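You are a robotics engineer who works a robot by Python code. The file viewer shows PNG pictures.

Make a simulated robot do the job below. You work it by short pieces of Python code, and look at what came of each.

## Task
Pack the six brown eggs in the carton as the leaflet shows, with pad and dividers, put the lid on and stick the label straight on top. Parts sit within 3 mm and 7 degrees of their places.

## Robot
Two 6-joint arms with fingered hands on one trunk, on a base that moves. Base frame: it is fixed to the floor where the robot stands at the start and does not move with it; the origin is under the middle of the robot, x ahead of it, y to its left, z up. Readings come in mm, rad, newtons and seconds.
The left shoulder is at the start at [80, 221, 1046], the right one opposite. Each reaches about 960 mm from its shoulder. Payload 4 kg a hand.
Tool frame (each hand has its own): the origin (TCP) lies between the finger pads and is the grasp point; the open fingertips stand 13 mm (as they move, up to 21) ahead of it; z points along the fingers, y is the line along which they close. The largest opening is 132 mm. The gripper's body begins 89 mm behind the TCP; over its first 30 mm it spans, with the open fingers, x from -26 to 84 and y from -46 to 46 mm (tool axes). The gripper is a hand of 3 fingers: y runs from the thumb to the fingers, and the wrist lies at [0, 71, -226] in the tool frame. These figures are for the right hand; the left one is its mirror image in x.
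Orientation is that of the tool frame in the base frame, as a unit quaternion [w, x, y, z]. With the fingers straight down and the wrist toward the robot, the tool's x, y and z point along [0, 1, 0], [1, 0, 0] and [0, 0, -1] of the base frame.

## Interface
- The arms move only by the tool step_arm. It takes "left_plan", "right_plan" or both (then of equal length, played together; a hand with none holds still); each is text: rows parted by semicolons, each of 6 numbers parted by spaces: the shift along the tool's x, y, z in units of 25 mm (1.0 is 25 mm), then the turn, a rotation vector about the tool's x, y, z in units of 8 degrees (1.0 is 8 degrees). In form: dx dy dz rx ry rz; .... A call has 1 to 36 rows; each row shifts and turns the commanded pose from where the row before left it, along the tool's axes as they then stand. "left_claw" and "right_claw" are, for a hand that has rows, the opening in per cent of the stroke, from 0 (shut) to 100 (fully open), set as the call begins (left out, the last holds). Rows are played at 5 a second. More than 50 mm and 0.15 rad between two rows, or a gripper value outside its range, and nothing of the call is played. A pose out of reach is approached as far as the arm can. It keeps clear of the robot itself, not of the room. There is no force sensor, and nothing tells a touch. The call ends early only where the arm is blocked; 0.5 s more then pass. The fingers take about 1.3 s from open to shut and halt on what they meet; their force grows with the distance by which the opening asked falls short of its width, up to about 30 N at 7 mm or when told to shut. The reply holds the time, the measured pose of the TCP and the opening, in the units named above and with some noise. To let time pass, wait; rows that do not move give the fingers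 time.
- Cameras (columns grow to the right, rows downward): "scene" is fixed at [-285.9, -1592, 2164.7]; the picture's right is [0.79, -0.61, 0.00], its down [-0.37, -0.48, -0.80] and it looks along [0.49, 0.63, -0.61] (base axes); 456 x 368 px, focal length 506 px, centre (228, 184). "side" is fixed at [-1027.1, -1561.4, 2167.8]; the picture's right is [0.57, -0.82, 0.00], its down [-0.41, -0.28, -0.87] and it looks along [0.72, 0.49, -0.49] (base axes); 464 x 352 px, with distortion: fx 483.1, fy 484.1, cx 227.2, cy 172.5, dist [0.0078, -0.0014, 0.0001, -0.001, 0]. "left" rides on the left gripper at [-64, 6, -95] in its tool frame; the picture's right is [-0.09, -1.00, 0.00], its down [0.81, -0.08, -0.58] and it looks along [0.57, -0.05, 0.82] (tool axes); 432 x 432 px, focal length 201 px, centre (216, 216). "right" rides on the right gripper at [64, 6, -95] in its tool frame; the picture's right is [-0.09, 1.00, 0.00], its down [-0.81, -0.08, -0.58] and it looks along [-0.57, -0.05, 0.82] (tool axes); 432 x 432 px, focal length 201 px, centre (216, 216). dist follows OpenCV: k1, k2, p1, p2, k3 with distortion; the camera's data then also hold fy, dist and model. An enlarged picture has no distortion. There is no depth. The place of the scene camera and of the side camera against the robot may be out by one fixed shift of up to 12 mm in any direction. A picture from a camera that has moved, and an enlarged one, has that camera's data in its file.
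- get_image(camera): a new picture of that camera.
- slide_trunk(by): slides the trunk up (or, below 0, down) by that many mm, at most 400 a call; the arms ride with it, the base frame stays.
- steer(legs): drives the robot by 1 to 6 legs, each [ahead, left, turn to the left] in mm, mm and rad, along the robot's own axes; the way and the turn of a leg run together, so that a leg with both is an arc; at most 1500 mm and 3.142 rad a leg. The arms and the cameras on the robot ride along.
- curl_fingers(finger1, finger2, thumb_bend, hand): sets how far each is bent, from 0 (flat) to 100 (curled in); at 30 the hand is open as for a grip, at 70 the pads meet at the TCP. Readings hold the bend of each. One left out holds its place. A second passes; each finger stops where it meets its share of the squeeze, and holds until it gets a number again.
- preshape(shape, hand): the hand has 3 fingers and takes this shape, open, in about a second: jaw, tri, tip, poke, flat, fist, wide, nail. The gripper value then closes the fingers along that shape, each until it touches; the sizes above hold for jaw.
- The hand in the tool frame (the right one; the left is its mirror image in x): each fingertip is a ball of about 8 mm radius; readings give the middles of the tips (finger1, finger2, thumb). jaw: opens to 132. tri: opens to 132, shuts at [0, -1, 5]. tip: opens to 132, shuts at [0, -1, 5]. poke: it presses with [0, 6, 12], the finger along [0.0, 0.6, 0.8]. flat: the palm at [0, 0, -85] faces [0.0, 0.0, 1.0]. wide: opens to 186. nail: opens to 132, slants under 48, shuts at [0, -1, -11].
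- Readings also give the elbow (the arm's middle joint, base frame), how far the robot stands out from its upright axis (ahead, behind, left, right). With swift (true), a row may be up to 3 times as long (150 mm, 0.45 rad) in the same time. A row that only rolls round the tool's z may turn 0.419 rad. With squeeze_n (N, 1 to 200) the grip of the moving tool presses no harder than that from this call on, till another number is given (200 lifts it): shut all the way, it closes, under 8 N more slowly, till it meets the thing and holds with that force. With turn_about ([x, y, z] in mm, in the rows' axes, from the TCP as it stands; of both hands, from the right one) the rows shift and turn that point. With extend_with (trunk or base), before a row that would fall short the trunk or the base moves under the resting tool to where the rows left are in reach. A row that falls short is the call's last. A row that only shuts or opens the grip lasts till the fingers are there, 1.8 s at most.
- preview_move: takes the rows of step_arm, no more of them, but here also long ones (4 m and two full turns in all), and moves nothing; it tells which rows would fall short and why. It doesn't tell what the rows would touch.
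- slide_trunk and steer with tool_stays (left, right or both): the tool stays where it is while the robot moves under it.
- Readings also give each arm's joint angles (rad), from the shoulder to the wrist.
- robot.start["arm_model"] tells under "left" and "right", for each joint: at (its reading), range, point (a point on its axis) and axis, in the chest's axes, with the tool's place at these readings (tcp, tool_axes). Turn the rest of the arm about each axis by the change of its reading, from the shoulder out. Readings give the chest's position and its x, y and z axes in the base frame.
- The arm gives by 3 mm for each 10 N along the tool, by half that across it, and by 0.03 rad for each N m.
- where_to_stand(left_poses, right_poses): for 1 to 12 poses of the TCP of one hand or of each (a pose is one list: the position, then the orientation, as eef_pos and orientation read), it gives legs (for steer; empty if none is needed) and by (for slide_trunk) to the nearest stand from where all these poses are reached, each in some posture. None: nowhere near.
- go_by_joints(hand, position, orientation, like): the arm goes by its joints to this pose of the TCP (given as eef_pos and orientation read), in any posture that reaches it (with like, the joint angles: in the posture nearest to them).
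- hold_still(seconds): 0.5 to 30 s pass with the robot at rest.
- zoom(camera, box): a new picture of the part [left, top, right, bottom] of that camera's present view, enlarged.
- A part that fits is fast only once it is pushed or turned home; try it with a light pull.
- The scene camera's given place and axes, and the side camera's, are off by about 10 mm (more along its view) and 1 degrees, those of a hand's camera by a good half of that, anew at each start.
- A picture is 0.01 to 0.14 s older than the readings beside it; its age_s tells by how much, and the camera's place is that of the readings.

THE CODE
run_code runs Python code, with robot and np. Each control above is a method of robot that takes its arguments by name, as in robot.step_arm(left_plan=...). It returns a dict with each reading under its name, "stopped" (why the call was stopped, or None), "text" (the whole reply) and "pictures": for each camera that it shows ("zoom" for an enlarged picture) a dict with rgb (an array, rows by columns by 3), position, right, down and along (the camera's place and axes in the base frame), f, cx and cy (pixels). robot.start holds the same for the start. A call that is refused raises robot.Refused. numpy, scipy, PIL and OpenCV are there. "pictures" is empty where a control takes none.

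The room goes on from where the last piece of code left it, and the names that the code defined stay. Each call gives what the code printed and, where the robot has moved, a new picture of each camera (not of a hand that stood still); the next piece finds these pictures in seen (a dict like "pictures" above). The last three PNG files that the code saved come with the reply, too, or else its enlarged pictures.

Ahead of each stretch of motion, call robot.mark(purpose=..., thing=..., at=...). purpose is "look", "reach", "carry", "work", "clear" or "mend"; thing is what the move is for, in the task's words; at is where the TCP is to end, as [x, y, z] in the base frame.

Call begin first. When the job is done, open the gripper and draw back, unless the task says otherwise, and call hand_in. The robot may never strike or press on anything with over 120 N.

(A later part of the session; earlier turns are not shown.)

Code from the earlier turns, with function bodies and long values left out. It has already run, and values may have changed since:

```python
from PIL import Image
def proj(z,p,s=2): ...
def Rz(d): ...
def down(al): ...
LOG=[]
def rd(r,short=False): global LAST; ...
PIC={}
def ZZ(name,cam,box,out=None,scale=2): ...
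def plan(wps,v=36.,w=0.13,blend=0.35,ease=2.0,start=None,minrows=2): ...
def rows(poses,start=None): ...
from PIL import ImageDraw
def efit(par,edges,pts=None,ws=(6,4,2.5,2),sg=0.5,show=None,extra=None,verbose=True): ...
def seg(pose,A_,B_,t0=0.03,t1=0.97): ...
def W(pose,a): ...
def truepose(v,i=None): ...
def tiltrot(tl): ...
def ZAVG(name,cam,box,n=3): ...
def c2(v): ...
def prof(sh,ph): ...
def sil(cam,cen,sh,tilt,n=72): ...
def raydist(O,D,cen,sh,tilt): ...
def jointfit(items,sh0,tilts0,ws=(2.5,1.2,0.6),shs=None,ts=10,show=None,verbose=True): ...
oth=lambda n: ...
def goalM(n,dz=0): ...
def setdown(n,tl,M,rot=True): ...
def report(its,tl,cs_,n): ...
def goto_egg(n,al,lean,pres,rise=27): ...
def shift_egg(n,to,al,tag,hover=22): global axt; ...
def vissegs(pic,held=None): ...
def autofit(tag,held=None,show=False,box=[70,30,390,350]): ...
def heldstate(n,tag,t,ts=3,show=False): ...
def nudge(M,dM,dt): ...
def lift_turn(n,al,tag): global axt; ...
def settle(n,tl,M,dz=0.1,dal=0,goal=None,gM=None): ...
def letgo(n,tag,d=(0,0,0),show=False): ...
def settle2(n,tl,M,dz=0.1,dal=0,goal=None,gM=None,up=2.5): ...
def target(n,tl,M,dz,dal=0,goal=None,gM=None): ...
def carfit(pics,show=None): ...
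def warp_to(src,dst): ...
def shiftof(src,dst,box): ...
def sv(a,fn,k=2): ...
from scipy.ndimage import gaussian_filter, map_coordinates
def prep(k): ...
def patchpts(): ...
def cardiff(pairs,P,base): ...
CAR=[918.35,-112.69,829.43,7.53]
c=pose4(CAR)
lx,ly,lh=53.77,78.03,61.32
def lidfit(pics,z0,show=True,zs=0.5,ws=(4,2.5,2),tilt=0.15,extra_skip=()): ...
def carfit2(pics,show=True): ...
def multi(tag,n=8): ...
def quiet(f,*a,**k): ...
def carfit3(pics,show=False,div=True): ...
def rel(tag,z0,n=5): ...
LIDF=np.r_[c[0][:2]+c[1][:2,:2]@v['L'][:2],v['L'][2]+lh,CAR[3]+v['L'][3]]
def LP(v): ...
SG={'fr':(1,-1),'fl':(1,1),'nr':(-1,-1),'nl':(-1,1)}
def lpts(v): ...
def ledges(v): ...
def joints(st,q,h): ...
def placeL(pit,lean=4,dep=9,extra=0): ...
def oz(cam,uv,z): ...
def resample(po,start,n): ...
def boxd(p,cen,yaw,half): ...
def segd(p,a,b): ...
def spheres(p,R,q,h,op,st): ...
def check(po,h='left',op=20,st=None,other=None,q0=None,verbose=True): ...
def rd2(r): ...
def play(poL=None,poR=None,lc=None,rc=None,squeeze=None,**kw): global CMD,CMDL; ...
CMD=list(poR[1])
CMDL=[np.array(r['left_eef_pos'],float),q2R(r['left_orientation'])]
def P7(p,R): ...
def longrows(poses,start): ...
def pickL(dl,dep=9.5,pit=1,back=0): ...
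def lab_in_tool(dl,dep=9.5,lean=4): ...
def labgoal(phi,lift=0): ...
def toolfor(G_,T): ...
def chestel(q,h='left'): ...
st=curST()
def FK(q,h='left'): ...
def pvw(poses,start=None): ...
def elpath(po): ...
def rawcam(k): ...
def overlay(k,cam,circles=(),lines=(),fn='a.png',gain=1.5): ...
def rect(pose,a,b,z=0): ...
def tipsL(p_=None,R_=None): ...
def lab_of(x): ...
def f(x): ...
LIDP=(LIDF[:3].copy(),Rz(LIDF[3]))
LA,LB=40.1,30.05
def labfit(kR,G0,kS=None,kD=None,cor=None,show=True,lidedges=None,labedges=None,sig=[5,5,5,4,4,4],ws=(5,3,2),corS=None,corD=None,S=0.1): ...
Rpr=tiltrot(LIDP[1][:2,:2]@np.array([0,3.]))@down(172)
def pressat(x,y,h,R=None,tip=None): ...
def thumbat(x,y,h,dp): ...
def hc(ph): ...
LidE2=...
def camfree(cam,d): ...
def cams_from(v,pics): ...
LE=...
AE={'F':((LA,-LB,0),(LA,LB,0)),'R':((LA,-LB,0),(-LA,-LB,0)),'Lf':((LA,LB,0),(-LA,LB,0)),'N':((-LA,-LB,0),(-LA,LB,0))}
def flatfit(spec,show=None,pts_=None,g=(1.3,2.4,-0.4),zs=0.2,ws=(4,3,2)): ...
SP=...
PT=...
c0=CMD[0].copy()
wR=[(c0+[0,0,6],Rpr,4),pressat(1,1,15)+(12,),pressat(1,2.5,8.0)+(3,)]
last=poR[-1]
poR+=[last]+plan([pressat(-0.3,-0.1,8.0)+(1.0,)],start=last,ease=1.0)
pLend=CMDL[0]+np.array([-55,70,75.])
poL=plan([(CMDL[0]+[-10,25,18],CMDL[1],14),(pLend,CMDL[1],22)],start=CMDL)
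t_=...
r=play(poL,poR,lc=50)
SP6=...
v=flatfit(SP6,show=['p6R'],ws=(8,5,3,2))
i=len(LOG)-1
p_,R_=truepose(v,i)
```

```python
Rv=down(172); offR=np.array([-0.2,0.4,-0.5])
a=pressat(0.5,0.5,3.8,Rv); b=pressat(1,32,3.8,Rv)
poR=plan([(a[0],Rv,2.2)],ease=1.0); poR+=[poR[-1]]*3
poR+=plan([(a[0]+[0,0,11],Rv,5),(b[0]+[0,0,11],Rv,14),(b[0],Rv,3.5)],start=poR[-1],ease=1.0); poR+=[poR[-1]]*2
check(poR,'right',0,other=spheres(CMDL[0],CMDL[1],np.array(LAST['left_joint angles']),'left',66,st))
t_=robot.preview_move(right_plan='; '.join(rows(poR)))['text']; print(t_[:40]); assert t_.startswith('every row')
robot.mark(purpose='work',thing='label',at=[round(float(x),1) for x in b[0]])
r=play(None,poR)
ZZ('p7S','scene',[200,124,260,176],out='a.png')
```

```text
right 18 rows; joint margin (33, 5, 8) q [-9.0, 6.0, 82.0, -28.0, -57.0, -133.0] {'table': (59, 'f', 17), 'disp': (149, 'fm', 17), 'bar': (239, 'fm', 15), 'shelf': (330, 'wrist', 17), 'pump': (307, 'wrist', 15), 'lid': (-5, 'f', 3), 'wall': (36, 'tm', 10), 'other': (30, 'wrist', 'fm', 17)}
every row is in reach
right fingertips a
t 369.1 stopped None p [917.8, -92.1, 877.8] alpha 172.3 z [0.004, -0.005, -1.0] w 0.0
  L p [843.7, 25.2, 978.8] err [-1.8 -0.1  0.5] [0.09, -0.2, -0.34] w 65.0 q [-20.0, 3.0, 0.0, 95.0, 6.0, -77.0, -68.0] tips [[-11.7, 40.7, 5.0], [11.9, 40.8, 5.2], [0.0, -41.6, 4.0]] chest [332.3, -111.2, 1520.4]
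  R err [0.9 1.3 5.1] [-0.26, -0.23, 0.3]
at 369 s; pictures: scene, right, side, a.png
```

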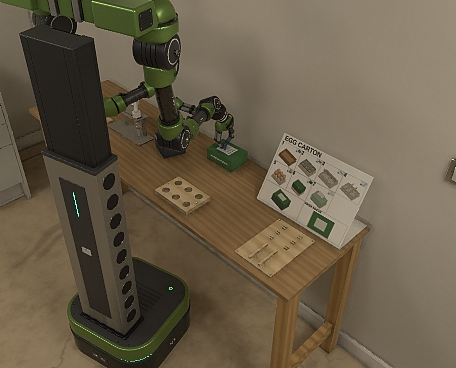

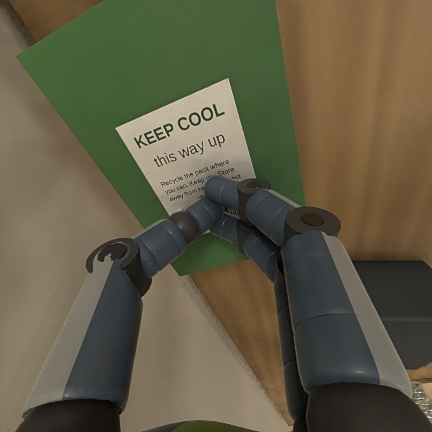

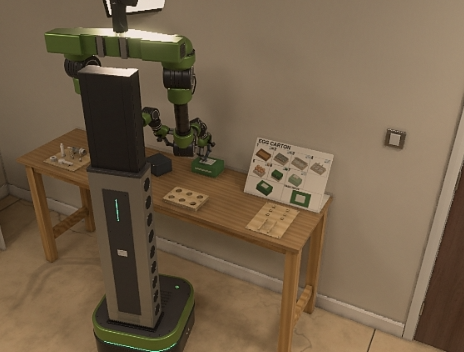

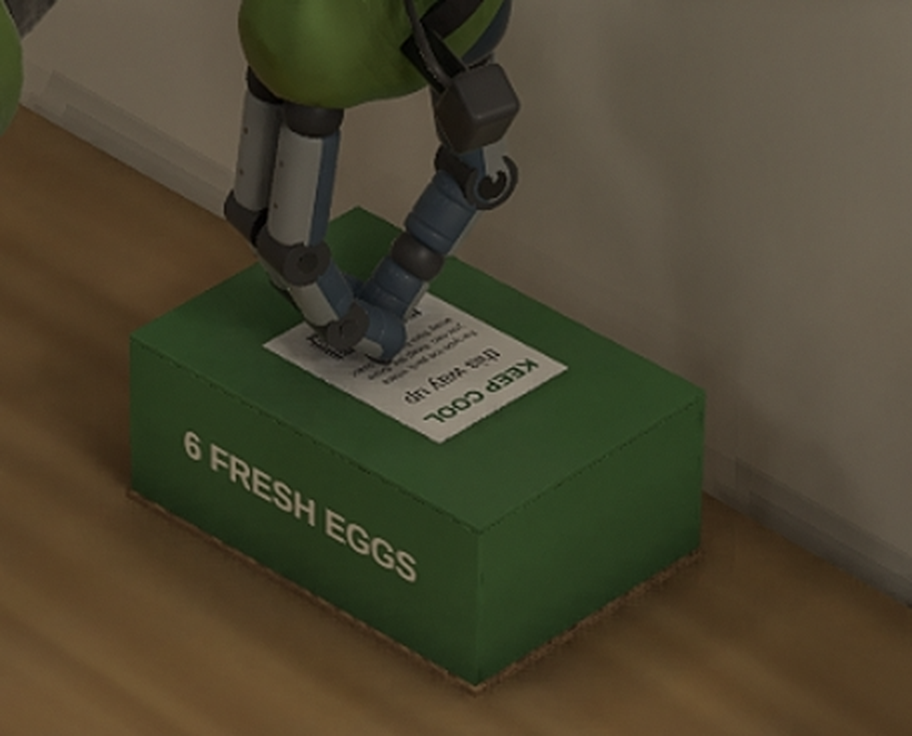

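```python
c0=CMD[0].copy(); pend=np.array([850,-200,975.])
robot.mark(purpose='clear',thing='label',at=[round(float(x),1) for x in pend])
poA=plan([(c0+[0,0,8],Rv,6),(c0+[-3,-6,26],Rv,14)],ease=1.0)
poB=plan([(c0+[-30,-50,70],Rv,24),(pend,down(168),28)],start=poA[-1],ease=1.6)
check(poA+poB,'right',np.clip(20*(np.arange(len(poA+poB))-len(poA)),0,92),other=spheres(CMDL[0],CMDL[1],np.array(LAST['left_joint angles']),'left',66,st))
t_=robot.preview_move(right_plan='; '.join(rows(poA+poB)))['text']; print(t_[:40]); assert t_.startswith('every row')
r=play(None,poA); r=play(None,poB,rc=70)
ZAVG('fS','scene',[200,130,256,178],3); ZAVG('fD','side',[182,140,238,186],3); ZZ('fR','right',[40,100,260,320]); ZZ('fL','left',[140,0,340,200])
sv(PIC['fS']['rgb']*1.4,'a.png'); sv(PIC['fD']['rgb']*1.4,'b.png'); sv(PIC['fR']['rgb']*1.4,'c.png')
```

```text
right 12 rows; joint margin (24, 5, 10) q [2.0, -10.0, 115.0, -21.0, -71.0, -148.0] {'table': (62, 'f', 0), 'disp': (149, 'fm', 0), 'bar': (240, 'fm', 0), 'shelf': (331, 'wrist', 0), 'pump': (308, 'wrist', 0), 'lid': (-2, 'f', 0), 'wall': (36, 'tm', 0), 'other': (31, 'wrist', 'fm', 0)}
every row is in reach
right fingertips a
t 370.5 stopped None p [913.2, -98.6, 898.2] alpha 172.0 z [0.003, -0.003, -1.0] w 0.0
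  L p [844.1, 24.8, 978.5] err [-1.4 -0.5  0.2] [0.06, -0.16, -0.24] w 65.0 q [-20.0, 3.0, 0.0, 95.0, 6.0, -77.0, -68.0] tips [[-11.7, 40.7, 5.0], [11.9, 40.8, 5.2], [0.0, -41.6, 4.0]] chest [335.1, -111.0, 1520.7]
  R err [-0.7  0.8 -0.5] [-0.17, -0.15, 0.05]
t 372.7 stopped None p [848.6, -198.7, 974.4] alpha 168.0 z [-0.002, -0.004, -1.0] w 91.4
  L p [844.0, 24.7, 978.5] err [-1.5 -0.6  0.2] [0.06, -0.16, -0.24] w 65.0 q [-20.0, 3.0, 0.0, 95.0, 6.0, -77.0, -68.0] tips [[-11.7, 40.7, 5.0], [11.9, 40.8, 5.2], [0.0, -41.6, 4.0]] chest [334.7, -110.5, 1520.5]
  R err [-1.4  1.3 -0.6] [-0.23, 0.11, -0.02]
at 373 s; pictures: scene, right, side, a.png, b.png, c.png
```

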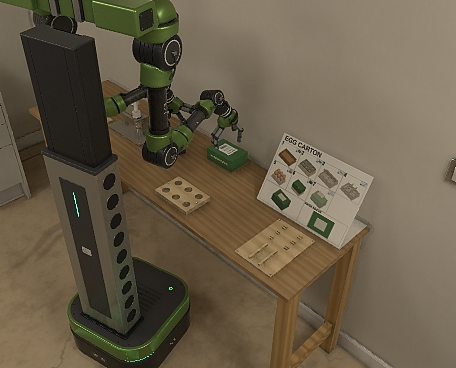

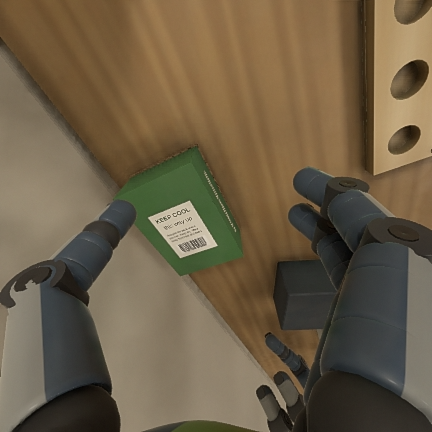

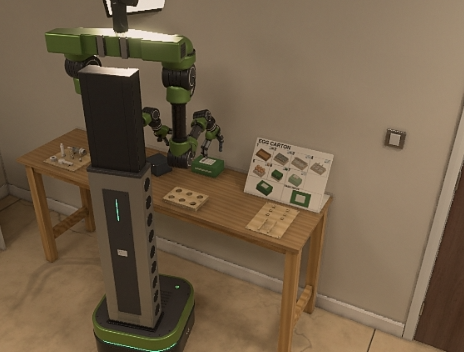

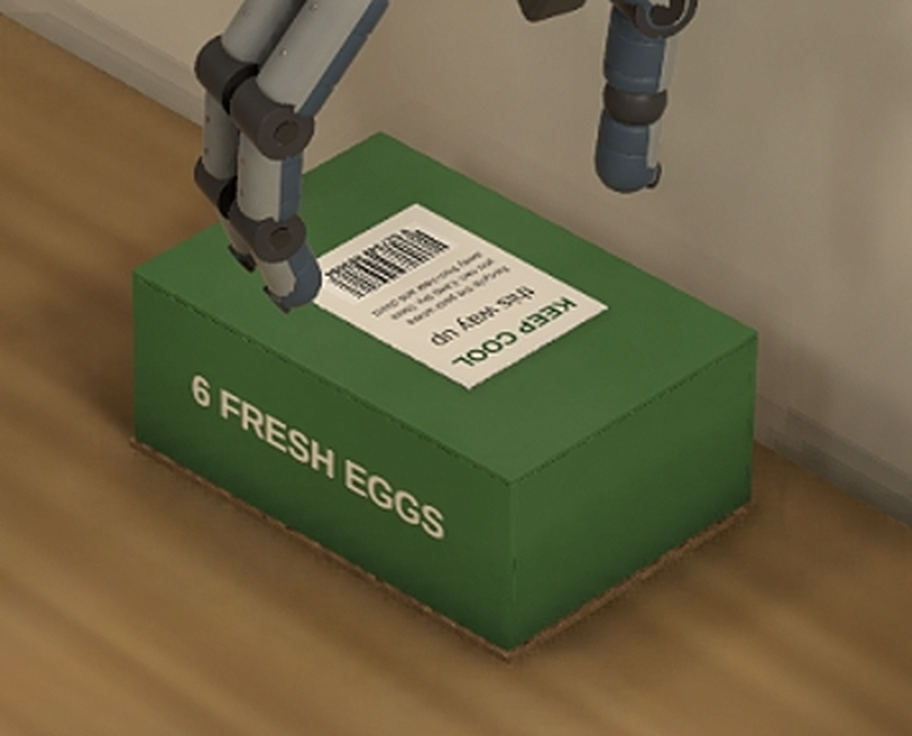

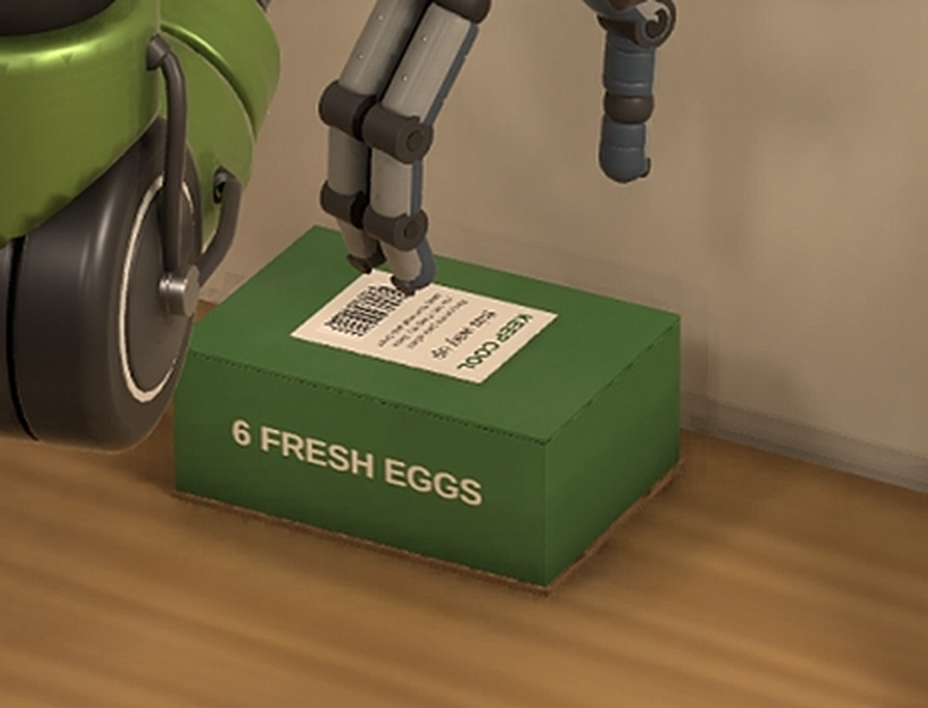

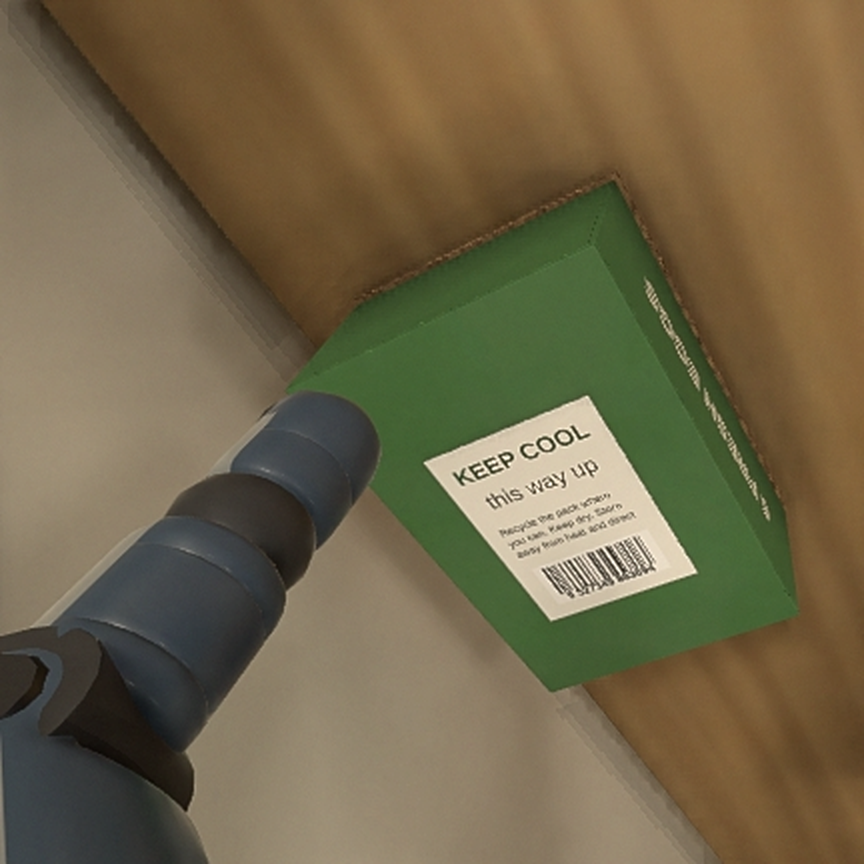

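```python
SPF={'fR':[('far',.35,.97),('left',.03,.97),('vl',.1,.9),('vf',.1,.9),('rb',.05,.95),('nb',.05,.95),('F',.03,.97),('Lf',.03,.97),('R',.03,.97),('N',.03,.97)],
    'fS':[('left',.03,.3),('left',.75,.97),('far',.03,.97),('vf',.05,.95),('vl',.05,.95),('vn',.05,.95),('nb',.03,.97),('rb',.03,.97),('F',.03,.97),('R',.03,.75),('N',.4,.97),('Lf',.03,.97)],
    'fD':[('left',.25,.97),('far',.03,.6),('vf',.05,.95),('vl',.3,.95),('vn',.05,.95),('nb',.03,.97),('rb',.03,.97),('F',.03,.97),('R',.03,.97),('N',.03,.9),('Lf',.03,.6)]}
v=flatfit(SPF,ws=(6,4,3,2))
for k in SPF: flatfit({k:SPF[k]},zs=0.05,ws=(6,4,3,2))
MP=multi('lz',5)
def lidfit2(pics):
    def L(v): d=v['L']; return (c[0]*[1,1,0]+c[1]@np.r_[d[:2],0]+[0,0,d[2]+lh],Rz(CAR[3]+d[3])@tiltrot(v['t']))
    def edges(v): return [(k,)+seg(L(v),*LE[n],t0,t1) for k in pics for n,t0,t1 in SPF['fS' if PIC[k]['cam']=='scene' else 'fD'] if n in LE]
    v=quiet(efit,{'L':(np.array([0,0,803,0.]),[2,2,3,0.5]),'t':(np.zeros(2),.5)},edges,None,ws=(3,2.5,2)); print(v['L'].round(2).tolist(),v['t'].round(2).tolist())
lidfit2(MP)
ZZ('leafT','scene',[302,206,340,244]); sv(PIC['leafT']['rgb']*1.3,'a.png')
ZZ('flangeR','right',[165,135,235,205]); sv(PIC['flangeR']['rgb']*1.5,'b.png'); ZZ('flangeL','left',[255,50,335,130]); sv(PIC['flangeL']['rgb']*1.8,'c.png')
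```

```text
['fR', 'fS', 'fD'] label on lid [1.23, 1.81, -0.29] z 0.98 lid [0.64, 0.96, 0.12]
['fR'] label on lid [1.22, 1.83, -0.39] z 0.81 lid [0.12, 0.14, 0.15]
['fS'] label on lid [1.5, 2.04, -0.34] z 0.80 lid [0.51, 0.84, 0.13]
['fD'] label on lid [1.49, 2.0, -0.03] z 0.80 lid [0.72, 1.01, 0.08]
[0.2, 0.66, 803.47, 0.19] [-0.06, -0.05]
at 373 s; pictures: a.png, b.png, c.png
```

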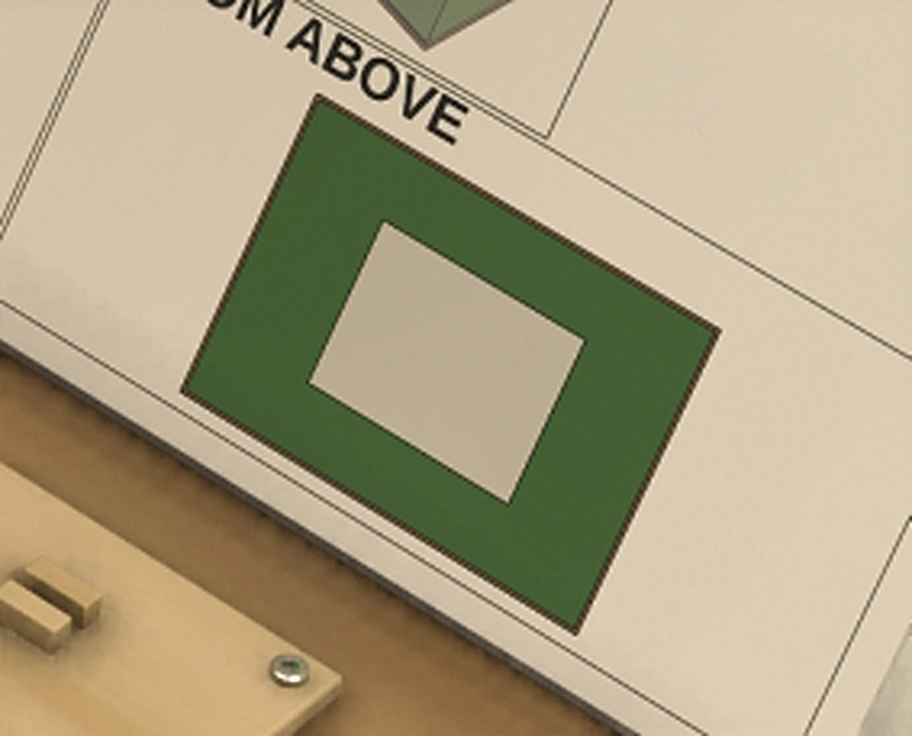

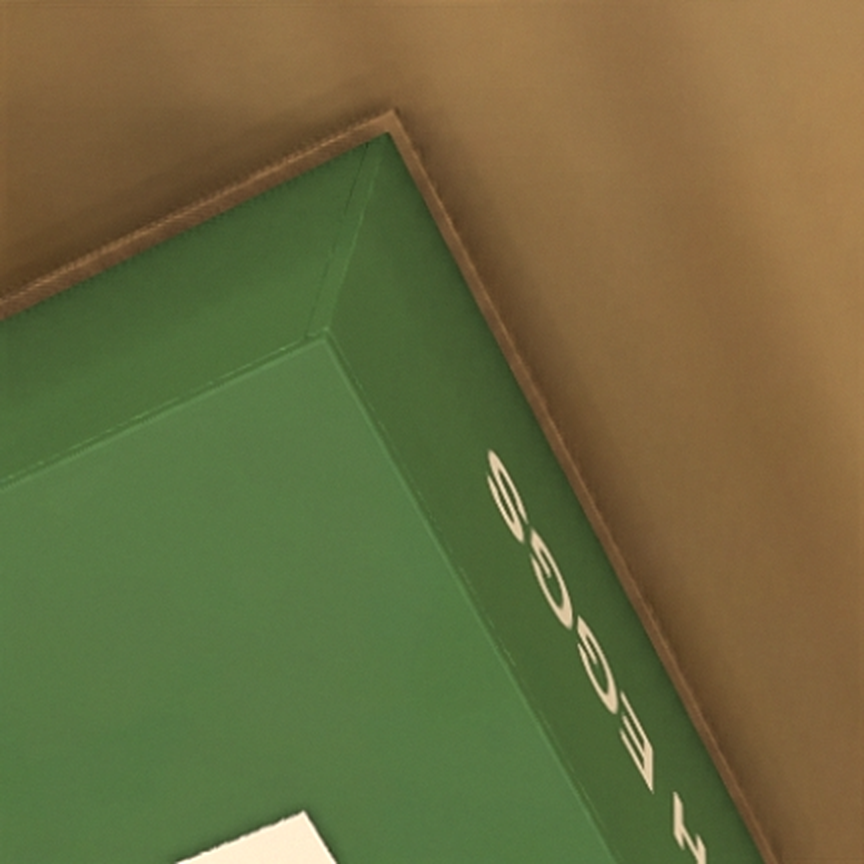

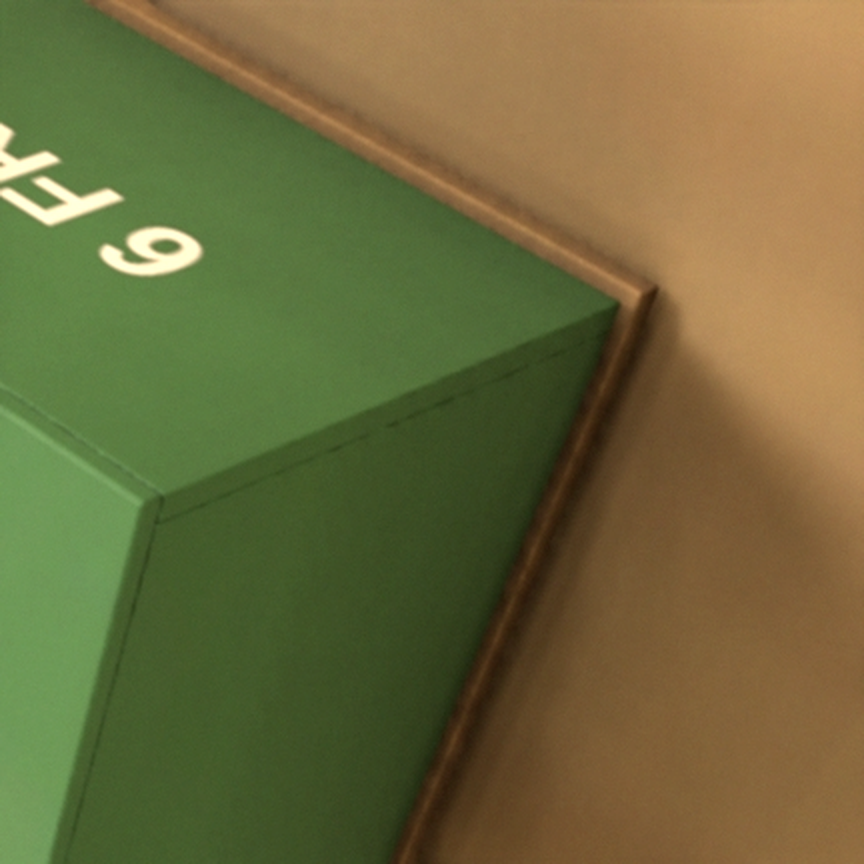

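```python
ZZ('gR','right',[110,130,260,280]); ZZ('gL','left',[165,10,335,180]); ZZ('gR2','right',[125,140,205,190]); 
sv(PIC['gR']['rgb']*1.5,'a.png'); sv(PIC['gL']['rgb']*1.8,'b.png')
# rectified strips across the flange: profile of brightness against distance from the lid's wall
def lidcam(k,spec,par,pts_=None):
    def edges(v): return [(k,)+seg(LIDP,*LE[n],t0,t1) for n,t0,t1 in spec]
    def pts(v): return [(k,W(LIDP,x),np.array(uv,float),3) for x,uv in pts_]
    v=efit(par,edges,pts if pts_ else None,ws=(6,4,3,2),show=None); return cams_from(v,[k])[k]
LE['lb']=((-lx,ly,-lh),(lx,ly,-lh)); LE['vd']=((lx,ly,0),(lx,ly,-lh))
KR=lidcam('gR',[('far',.35,.97),('left',.03,.97),('vl',.1,.9),('vf',.1,.9),('rb',.05,.95),('nb',.05,.95)],{'st%d'%PIC['gR']['state']:(np.zeros(6),[.3,.3,.3,2,2,2])})
```

```text
st182 [0.07, -0.01, -0.2, -0.93, -0.43, -0.41] +- [0.19, 0.19, 0.09, 0.61, 0.53, 0.48]
  edges [0.05, -0.01, -0.1, 0.17, 0.09, -0.07]
at 373 s; pictures: a.png, b.png
```

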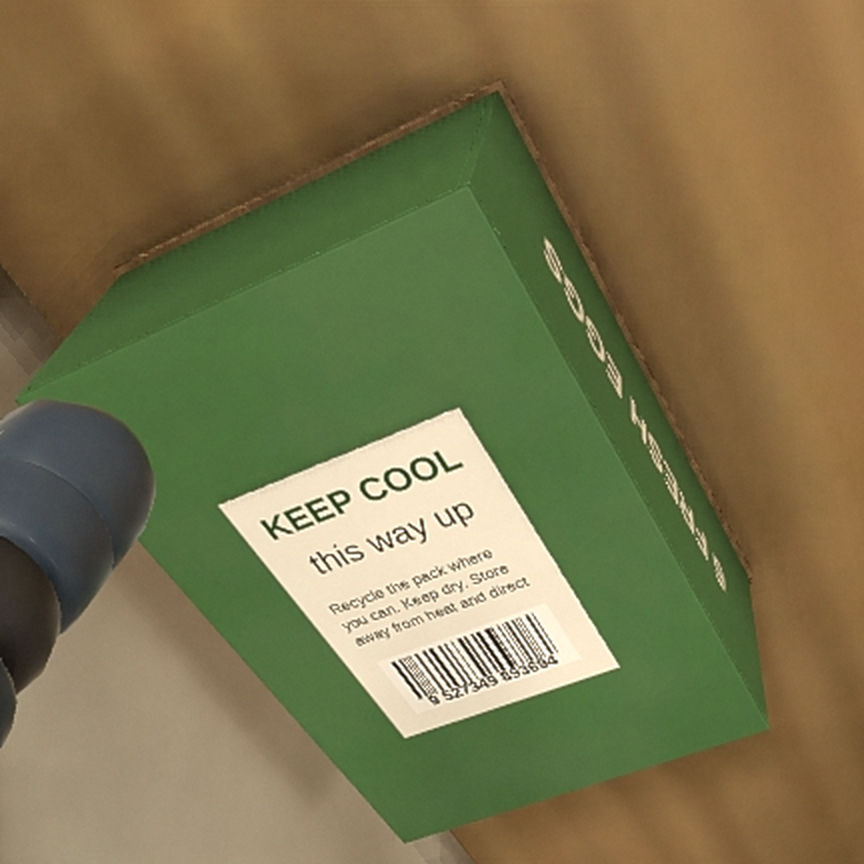

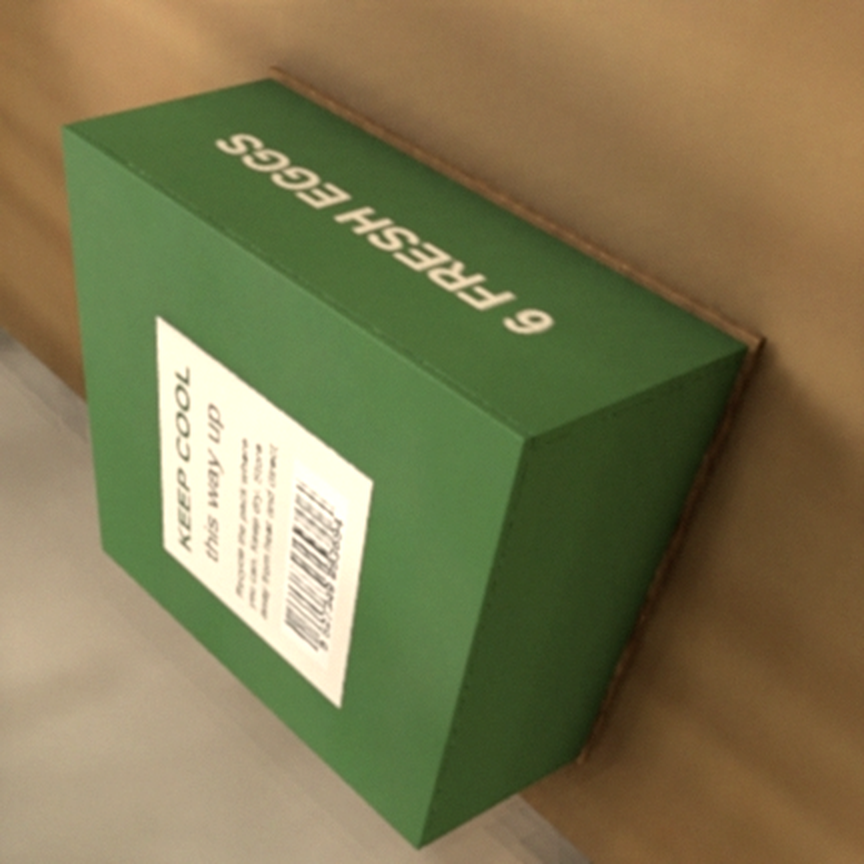

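```python
KL=lidcam('gL',[('far',.03,.97),('right',.03,.97),('vn',.1,.9),('vd',.1,.9),('lb',.05,.95),('nb',.05,.95)],{'cl':(np.zeros(6),[1,1,1,5,5,5])},[((-lx,-ly,0),(62,126)),((lx,-ly,0),(103,550)),((lx,ly,0),(420,850)),((-lx,ly,-lh),(748,348)),((-lx,-ly,-lh),(272,78))])
ZZ('hR1','right',[125,135,205,200]); ZZ('hR2','right',[180,135,260,240]); ZZ('hL1','left',[270,65,330,170]); ZZ('hL2','left',[205,10,325,90])
def withpose(K,k):
    o=dict(PIC[k]); 
    for a in ('position','right','down','along'): o[a]=K[a]
    o['f']=PIC[k]['f']*K['f']/PIC[K0[k]]['f']; return o
K0={'hR1':'gR','hR2':'gR','hL1':'gL','hL2':'gL'}
def profile(k,K,side):
    cam=withpose(K,k); ds=np.arange(-3,8.01,0.25); out=[]
    for d in ds:
        if side=='right': P=[(x,-ly-d,-lh) for x in np.linspace(-45,45,60)]
        if side=='left': P=[(x,ly+d,-lh) for x in np.linspace(-48,10,60)]
        if side=='near': P=[(-lx-d,y,-lh) for y in np.linspace(-70,70,80)]
        uv=np.array([proj(cam,W(LIDP,p_),1) for p_ in P]); out.append([map_coordinates(PIC[k]['rgb'][:,:,ch].astype(float),[uv[:,1]-.5,uv[:,0]-.5],order=1,mode='nearest').mean() for ch in (0,1)])
    return ds,np.array(out),(np.array(cam['position'])-W(LIDP,(0,0,-lh)))@LIDP[1]
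im=Image.new('RGB',(900,800),'white'); dr=ImageDraw.Draw(im)
for j,(k,K,s_) in enumerate((('hR1',KR,'right'),('hL1',KL,'left'),('hR2',KR,'near'),('hL2',KL,'near'))):
    ds,o_,cp=profile(k,K,s_); print(s_,cp.round())
    for d in range(-3,9): dr.line([(30+(d+3)*75,j*200),(30+(d+3)*75,j*200+190)],fill=(200,200,200) if d else (0,0,0)); dr.text((32+(d+3)*75,j*200+180),str(d),fill=(0,0,0))
    for ch,col in ((0,(255,0,0)),(1,(0,160,0))): dr.line([(30+(d+3)*75,j*200+190-x*170/o_.max()) for d,x in zip(ds,o_[:,ch])],fill=col,width=2)
    dr.text((5,j*200+5),k+' '+s_,fill=(0,0,0))
im.save('a.png')
```

```text
cl [-0.1, 0.18, 0.25, -0.66, 2.0, -0.58] +- [0.13, 0.16, 0.09, 0.63, 0.57, 0.81]
  edges [0.13, 0.14, 0.17, -0.41, -0.28, -0.12]
right [-111. -135.  268.]
left [-152.  194.  213.]
near [-111. -135.  268.]
near [-152.  194.  213.]
at 373 s; pictures: a.png
```

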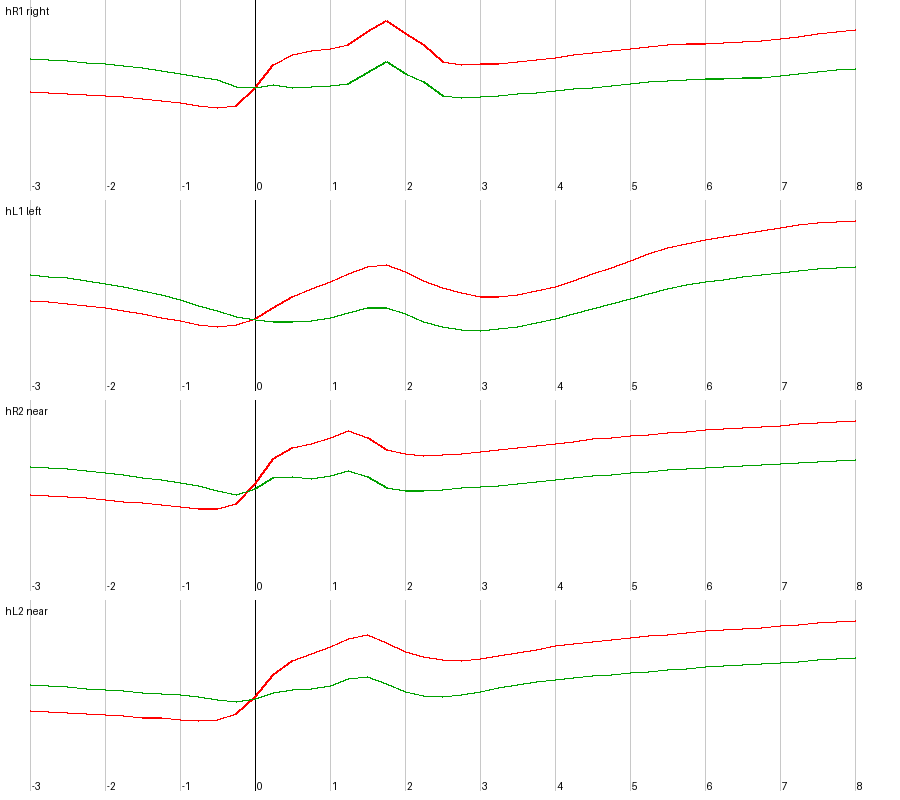

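Request:
hand_in()

```text
Handed in.
```

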